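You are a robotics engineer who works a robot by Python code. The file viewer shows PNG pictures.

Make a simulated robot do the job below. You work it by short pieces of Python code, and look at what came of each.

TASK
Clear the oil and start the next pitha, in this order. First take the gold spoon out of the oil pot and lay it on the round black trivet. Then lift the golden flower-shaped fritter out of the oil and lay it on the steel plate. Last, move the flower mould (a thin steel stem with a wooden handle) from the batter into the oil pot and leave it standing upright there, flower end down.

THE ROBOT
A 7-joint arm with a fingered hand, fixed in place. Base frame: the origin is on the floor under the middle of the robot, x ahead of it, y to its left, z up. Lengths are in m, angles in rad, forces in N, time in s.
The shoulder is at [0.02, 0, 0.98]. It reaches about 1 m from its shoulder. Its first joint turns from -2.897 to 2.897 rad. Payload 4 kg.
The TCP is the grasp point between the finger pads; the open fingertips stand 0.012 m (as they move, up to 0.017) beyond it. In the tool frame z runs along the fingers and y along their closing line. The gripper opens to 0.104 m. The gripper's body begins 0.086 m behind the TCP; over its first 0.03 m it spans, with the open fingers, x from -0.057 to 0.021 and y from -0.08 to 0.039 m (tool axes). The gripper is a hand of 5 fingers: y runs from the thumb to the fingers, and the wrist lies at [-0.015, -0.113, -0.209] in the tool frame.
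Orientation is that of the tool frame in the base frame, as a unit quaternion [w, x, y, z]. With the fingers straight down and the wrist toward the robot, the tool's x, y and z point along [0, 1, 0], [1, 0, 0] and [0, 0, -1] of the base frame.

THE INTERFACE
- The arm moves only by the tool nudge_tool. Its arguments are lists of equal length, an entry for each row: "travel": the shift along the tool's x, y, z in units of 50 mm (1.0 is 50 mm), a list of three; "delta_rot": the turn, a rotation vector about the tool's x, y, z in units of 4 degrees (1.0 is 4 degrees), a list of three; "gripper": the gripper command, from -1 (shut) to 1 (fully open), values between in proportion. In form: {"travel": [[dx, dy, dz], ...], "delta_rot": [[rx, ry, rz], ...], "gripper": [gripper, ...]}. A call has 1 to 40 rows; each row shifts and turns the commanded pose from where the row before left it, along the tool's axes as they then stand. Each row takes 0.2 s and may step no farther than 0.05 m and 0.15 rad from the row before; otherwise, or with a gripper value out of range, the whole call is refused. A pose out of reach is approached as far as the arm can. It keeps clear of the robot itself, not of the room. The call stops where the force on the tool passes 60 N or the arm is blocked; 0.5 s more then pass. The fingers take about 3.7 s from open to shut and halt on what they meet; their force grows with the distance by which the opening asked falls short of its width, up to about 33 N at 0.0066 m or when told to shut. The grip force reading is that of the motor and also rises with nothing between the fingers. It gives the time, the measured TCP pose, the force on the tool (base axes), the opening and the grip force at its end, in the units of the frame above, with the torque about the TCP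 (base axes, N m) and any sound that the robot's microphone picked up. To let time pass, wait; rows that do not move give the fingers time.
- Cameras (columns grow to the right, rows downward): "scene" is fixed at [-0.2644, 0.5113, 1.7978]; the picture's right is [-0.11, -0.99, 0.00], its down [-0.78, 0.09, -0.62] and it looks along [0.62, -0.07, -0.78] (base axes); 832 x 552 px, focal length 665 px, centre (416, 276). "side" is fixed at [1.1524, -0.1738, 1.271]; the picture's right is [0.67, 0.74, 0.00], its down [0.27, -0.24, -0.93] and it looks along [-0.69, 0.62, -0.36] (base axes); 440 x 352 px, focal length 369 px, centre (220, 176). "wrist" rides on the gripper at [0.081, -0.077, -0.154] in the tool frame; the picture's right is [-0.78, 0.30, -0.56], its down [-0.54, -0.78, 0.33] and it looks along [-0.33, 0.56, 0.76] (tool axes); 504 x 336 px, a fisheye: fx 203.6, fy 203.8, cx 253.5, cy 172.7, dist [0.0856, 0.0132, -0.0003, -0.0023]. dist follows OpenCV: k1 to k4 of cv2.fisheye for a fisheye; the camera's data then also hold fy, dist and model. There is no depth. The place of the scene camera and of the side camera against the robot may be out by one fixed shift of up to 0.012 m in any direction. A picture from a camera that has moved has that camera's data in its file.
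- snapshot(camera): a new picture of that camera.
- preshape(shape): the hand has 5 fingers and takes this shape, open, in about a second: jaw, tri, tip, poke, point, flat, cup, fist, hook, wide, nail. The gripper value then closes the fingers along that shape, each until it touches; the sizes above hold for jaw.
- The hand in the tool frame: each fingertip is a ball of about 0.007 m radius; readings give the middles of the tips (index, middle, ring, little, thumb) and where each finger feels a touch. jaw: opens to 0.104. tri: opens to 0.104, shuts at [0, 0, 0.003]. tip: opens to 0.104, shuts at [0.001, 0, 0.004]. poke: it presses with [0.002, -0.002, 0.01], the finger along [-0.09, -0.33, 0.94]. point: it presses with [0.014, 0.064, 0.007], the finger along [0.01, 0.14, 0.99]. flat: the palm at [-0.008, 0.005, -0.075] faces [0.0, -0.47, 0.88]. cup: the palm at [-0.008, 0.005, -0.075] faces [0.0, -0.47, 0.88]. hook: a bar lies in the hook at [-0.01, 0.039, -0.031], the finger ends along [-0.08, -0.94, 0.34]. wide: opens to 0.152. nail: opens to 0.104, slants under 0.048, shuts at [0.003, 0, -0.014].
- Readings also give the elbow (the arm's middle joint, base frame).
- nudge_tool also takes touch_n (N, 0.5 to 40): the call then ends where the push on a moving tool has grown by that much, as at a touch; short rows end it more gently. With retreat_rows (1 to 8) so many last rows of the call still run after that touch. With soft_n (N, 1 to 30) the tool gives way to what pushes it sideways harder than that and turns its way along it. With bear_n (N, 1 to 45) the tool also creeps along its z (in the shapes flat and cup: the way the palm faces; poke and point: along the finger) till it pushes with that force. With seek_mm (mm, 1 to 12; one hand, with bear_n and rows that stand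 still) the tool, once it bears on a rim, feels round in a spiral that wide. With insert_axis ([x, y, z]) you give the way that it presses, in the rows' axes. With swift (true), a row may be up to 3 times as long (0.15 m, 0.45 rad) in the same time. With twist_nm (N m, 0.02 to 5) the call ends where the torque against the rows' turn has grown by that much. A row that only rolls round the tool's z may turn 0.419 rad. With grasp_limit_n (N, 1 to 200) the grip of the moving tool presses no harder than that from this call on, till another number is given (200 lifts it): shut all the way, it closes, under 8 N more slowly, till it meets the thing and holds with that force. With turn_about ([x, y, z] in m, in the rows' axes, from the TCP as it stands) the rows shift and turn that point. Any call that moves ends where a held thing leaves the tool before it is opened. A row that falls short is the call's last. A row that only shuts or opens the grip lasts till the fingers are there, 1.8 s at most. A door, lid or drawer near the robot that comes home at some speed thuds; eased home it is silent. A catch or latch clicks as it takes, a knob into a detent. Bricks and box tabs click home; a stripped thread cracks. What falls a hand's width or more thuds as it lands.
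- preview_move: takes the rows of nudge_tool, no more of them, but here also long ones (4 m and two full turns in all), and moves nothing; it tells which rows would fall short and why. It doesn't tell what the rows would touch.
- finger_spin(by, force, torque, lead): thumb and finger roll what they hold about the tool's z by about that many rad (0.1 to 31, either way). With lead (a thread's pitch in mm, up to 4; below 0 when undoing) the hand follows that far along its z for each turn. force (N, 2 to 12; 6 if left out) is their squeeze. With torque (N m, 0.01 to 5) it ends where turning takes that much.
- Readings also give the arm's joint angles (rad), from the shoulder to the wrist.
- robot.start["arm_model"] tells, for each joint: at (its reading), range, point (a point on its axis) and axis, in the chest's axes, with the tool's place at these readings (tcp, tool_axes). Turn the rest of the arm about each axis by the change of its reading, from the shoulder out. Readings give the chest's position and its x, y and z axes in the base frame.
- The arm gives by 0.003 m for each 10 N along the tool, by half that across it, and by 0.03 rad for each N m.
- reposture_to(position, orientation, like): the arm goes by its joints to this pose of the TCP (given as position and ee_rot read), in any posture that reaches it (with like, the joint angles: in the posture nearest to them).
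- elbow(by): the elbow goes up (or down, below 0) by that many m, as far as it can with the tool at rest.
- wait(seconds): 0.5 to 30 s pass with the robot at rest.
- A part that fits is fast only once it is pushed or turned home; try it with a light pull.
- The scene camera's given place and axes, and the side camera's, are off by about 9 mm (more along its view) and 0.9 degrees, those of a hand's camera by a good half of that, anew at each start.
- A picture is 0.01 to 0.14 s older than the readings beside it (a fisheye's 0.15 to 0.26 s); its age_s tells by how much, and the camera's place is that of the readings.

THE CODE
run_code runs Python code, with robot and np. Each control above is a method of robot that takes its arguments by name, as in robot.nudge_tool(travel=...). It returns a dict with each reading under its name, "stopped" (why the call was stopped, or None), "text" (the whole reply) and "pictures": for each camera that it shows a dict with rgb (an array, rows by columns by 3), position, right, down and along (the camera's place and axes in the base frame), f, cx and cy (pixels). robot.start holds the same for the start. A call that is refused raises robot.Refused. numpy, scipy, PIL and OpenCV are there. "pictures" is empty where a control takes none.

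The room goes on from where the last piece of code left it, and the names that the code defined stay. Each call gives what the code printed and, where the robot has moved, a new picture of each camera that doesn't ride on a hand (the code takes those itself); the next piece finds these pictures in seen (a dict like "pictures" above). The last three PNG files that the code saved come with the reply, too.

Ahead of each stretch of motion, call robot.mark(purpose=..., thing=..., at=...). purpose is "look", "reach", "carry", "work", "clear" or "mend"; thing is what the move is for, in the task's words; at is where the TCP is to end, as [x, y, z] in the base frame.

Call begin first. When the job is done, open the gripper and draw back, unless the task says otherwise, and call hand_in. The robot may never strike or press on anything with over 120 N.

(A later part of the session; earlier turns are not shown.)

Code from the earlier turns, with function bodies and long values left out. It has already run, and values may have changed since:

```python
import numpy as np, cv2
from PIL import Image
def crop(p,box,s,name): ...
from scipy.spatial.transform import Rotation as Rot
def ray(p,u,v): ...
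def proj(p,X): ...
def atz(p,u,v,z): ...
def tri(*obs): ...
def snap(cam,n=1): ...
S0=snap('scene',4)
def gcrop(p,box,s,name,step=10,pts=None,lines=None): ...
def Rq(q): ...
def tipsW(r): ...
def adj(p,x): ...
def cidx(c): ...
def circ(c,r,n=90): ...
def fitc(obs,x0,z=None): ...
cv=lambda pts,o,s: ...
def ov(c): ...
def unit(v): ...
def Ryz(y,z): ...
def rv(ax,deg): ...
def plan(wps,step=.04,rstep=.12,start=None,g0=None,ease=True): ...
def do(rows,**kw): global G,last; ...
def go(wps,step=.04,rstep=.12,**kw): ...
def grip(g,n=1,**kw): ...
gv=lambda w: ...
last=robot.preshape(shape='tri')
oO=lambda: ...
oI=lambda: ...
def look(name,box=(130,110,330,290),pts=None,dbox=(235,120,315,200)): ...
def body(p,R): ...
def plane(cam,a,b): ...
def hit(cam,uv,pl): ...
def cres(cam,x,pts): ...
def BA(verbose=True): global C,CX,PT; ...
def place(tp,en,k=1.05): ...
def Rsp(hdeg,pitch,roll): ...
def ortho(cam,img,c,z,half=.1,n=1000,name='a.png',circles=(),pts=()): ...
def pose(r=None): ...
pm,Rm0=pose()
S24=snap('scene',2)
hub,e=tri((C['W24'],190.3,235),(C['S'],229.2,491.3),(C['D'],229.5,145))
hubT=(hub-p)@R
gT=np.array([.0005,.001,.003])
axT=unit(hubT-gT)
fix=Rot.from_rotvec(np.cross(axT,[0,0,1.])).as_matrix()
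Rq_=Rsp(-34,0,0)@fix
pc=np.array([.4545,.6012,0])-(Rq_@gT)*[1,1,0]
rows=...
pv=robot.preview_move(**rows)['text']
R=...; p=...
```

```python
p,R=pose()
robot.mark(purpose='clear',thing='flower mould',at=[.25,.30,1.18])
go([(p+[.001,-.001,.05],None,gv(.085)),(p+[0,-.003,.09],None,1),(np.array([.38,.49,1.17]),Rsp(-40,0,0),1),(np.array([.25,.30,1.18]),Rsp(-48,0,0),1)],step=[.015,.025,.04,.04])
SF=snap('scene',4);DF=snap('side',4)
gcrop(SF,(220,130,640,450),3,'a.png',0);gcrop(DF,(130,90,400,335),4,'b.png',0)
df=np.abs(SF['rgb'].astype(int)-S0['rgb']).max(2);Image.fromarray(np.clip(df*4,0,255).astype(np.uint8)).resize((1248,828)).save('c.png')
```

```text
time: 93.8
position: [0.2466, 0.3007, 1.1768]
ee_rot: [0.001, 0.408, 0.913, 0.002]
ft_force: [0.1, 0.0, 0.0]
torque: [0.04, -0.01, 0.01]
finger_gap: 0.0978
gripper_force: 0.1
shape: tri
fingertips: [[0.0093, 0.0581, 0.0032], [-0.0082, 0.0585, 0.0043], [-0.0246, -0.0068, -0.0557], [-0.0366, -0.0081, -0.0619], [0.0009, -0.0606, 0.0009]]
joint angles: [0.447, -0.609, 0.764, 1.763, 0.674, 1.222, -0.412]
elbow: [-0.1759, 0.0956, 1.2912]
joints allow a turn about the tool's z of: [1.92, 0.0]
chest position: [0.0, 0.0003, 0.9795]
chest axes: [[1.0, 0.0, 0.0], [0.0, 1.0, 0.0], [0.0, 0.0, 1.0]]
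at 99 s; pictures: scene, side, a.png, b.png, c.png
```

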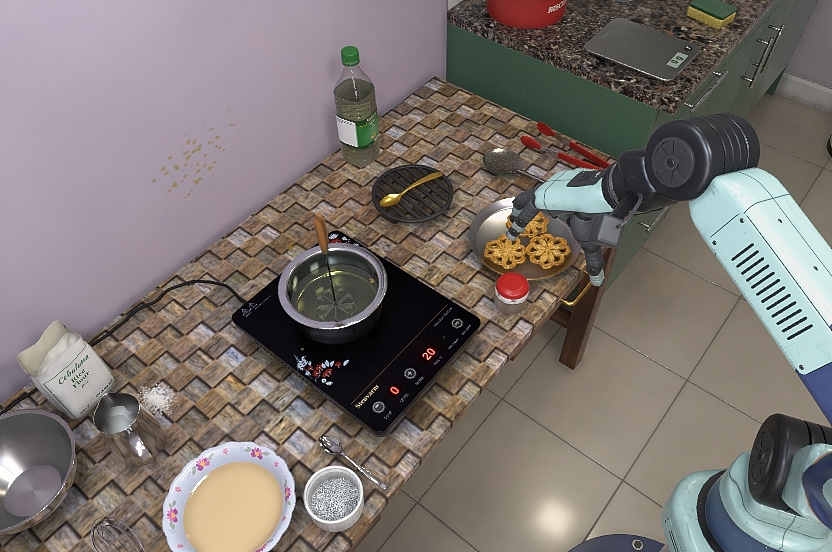

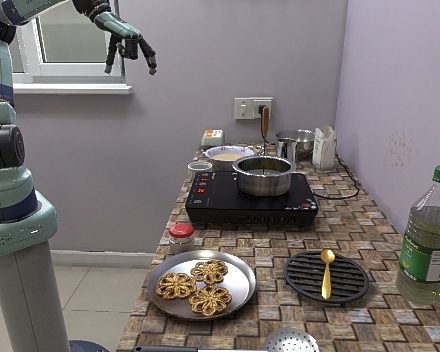

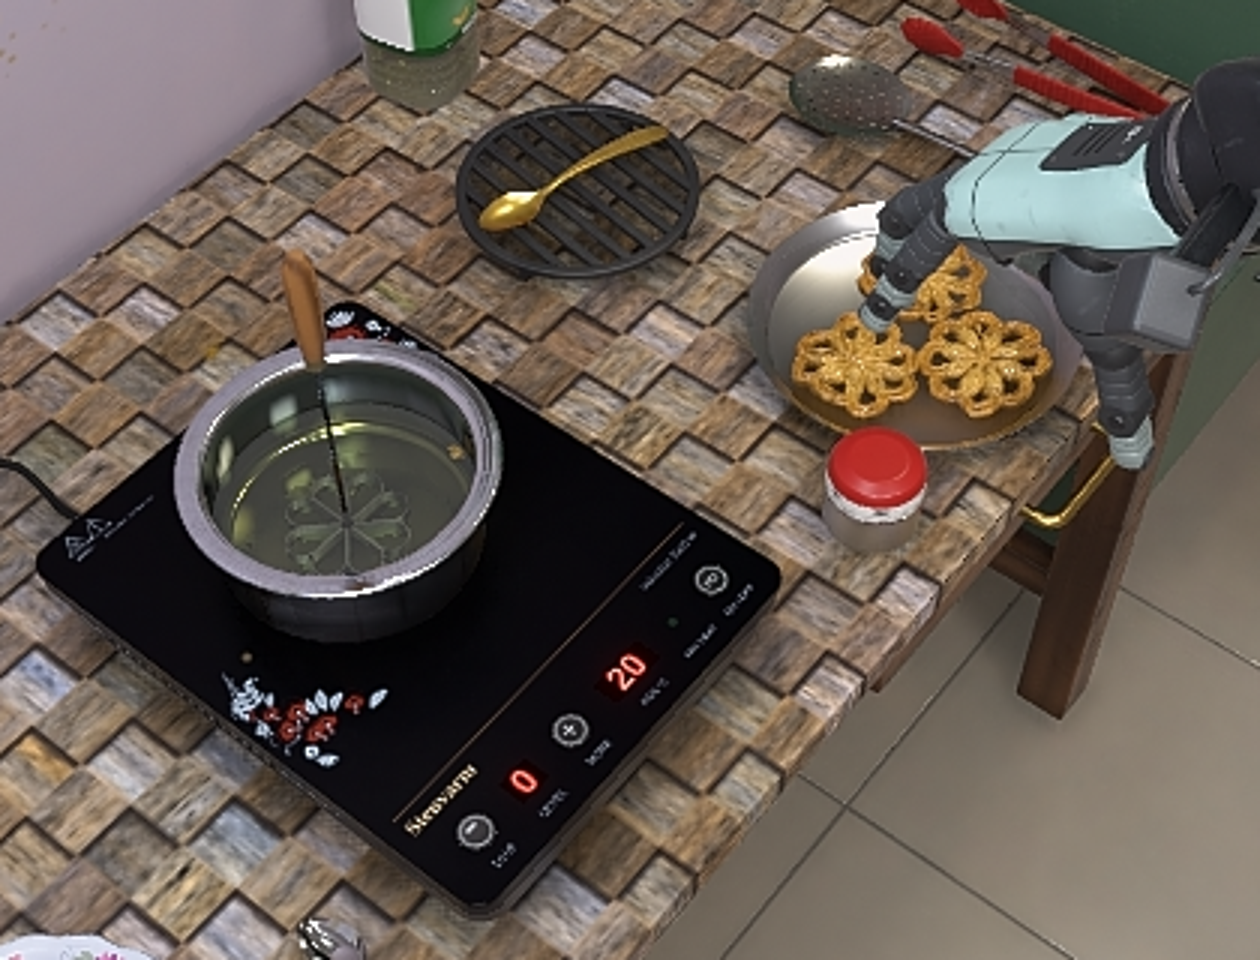

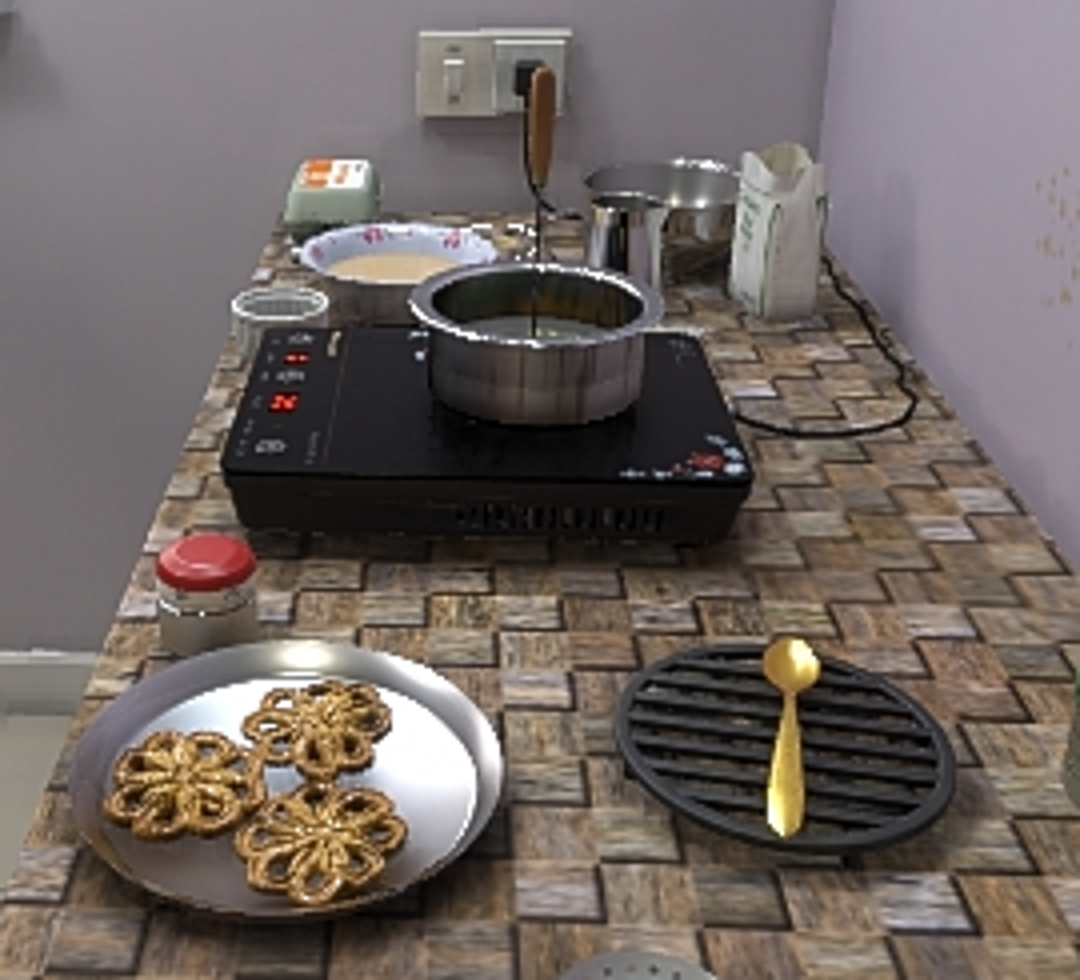

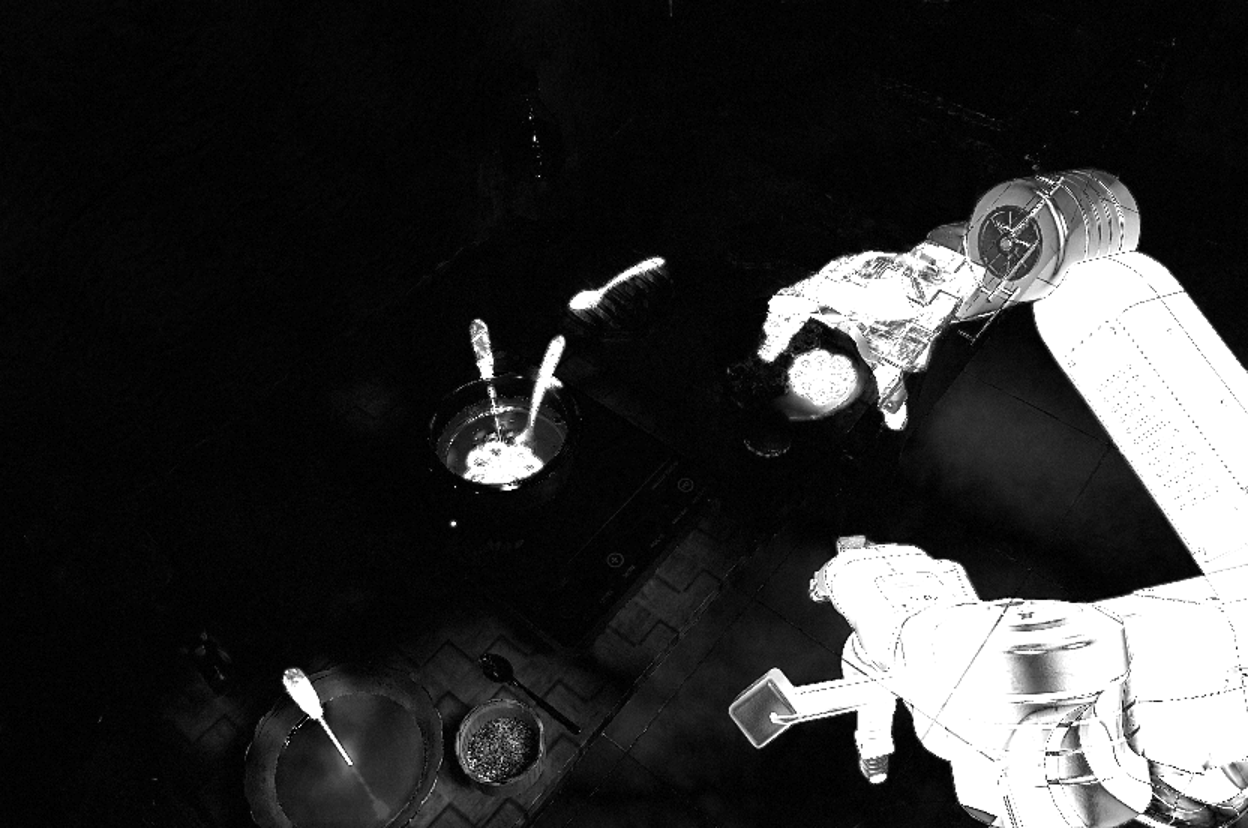

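Request:
hand_in()

```text
Handed in.
```

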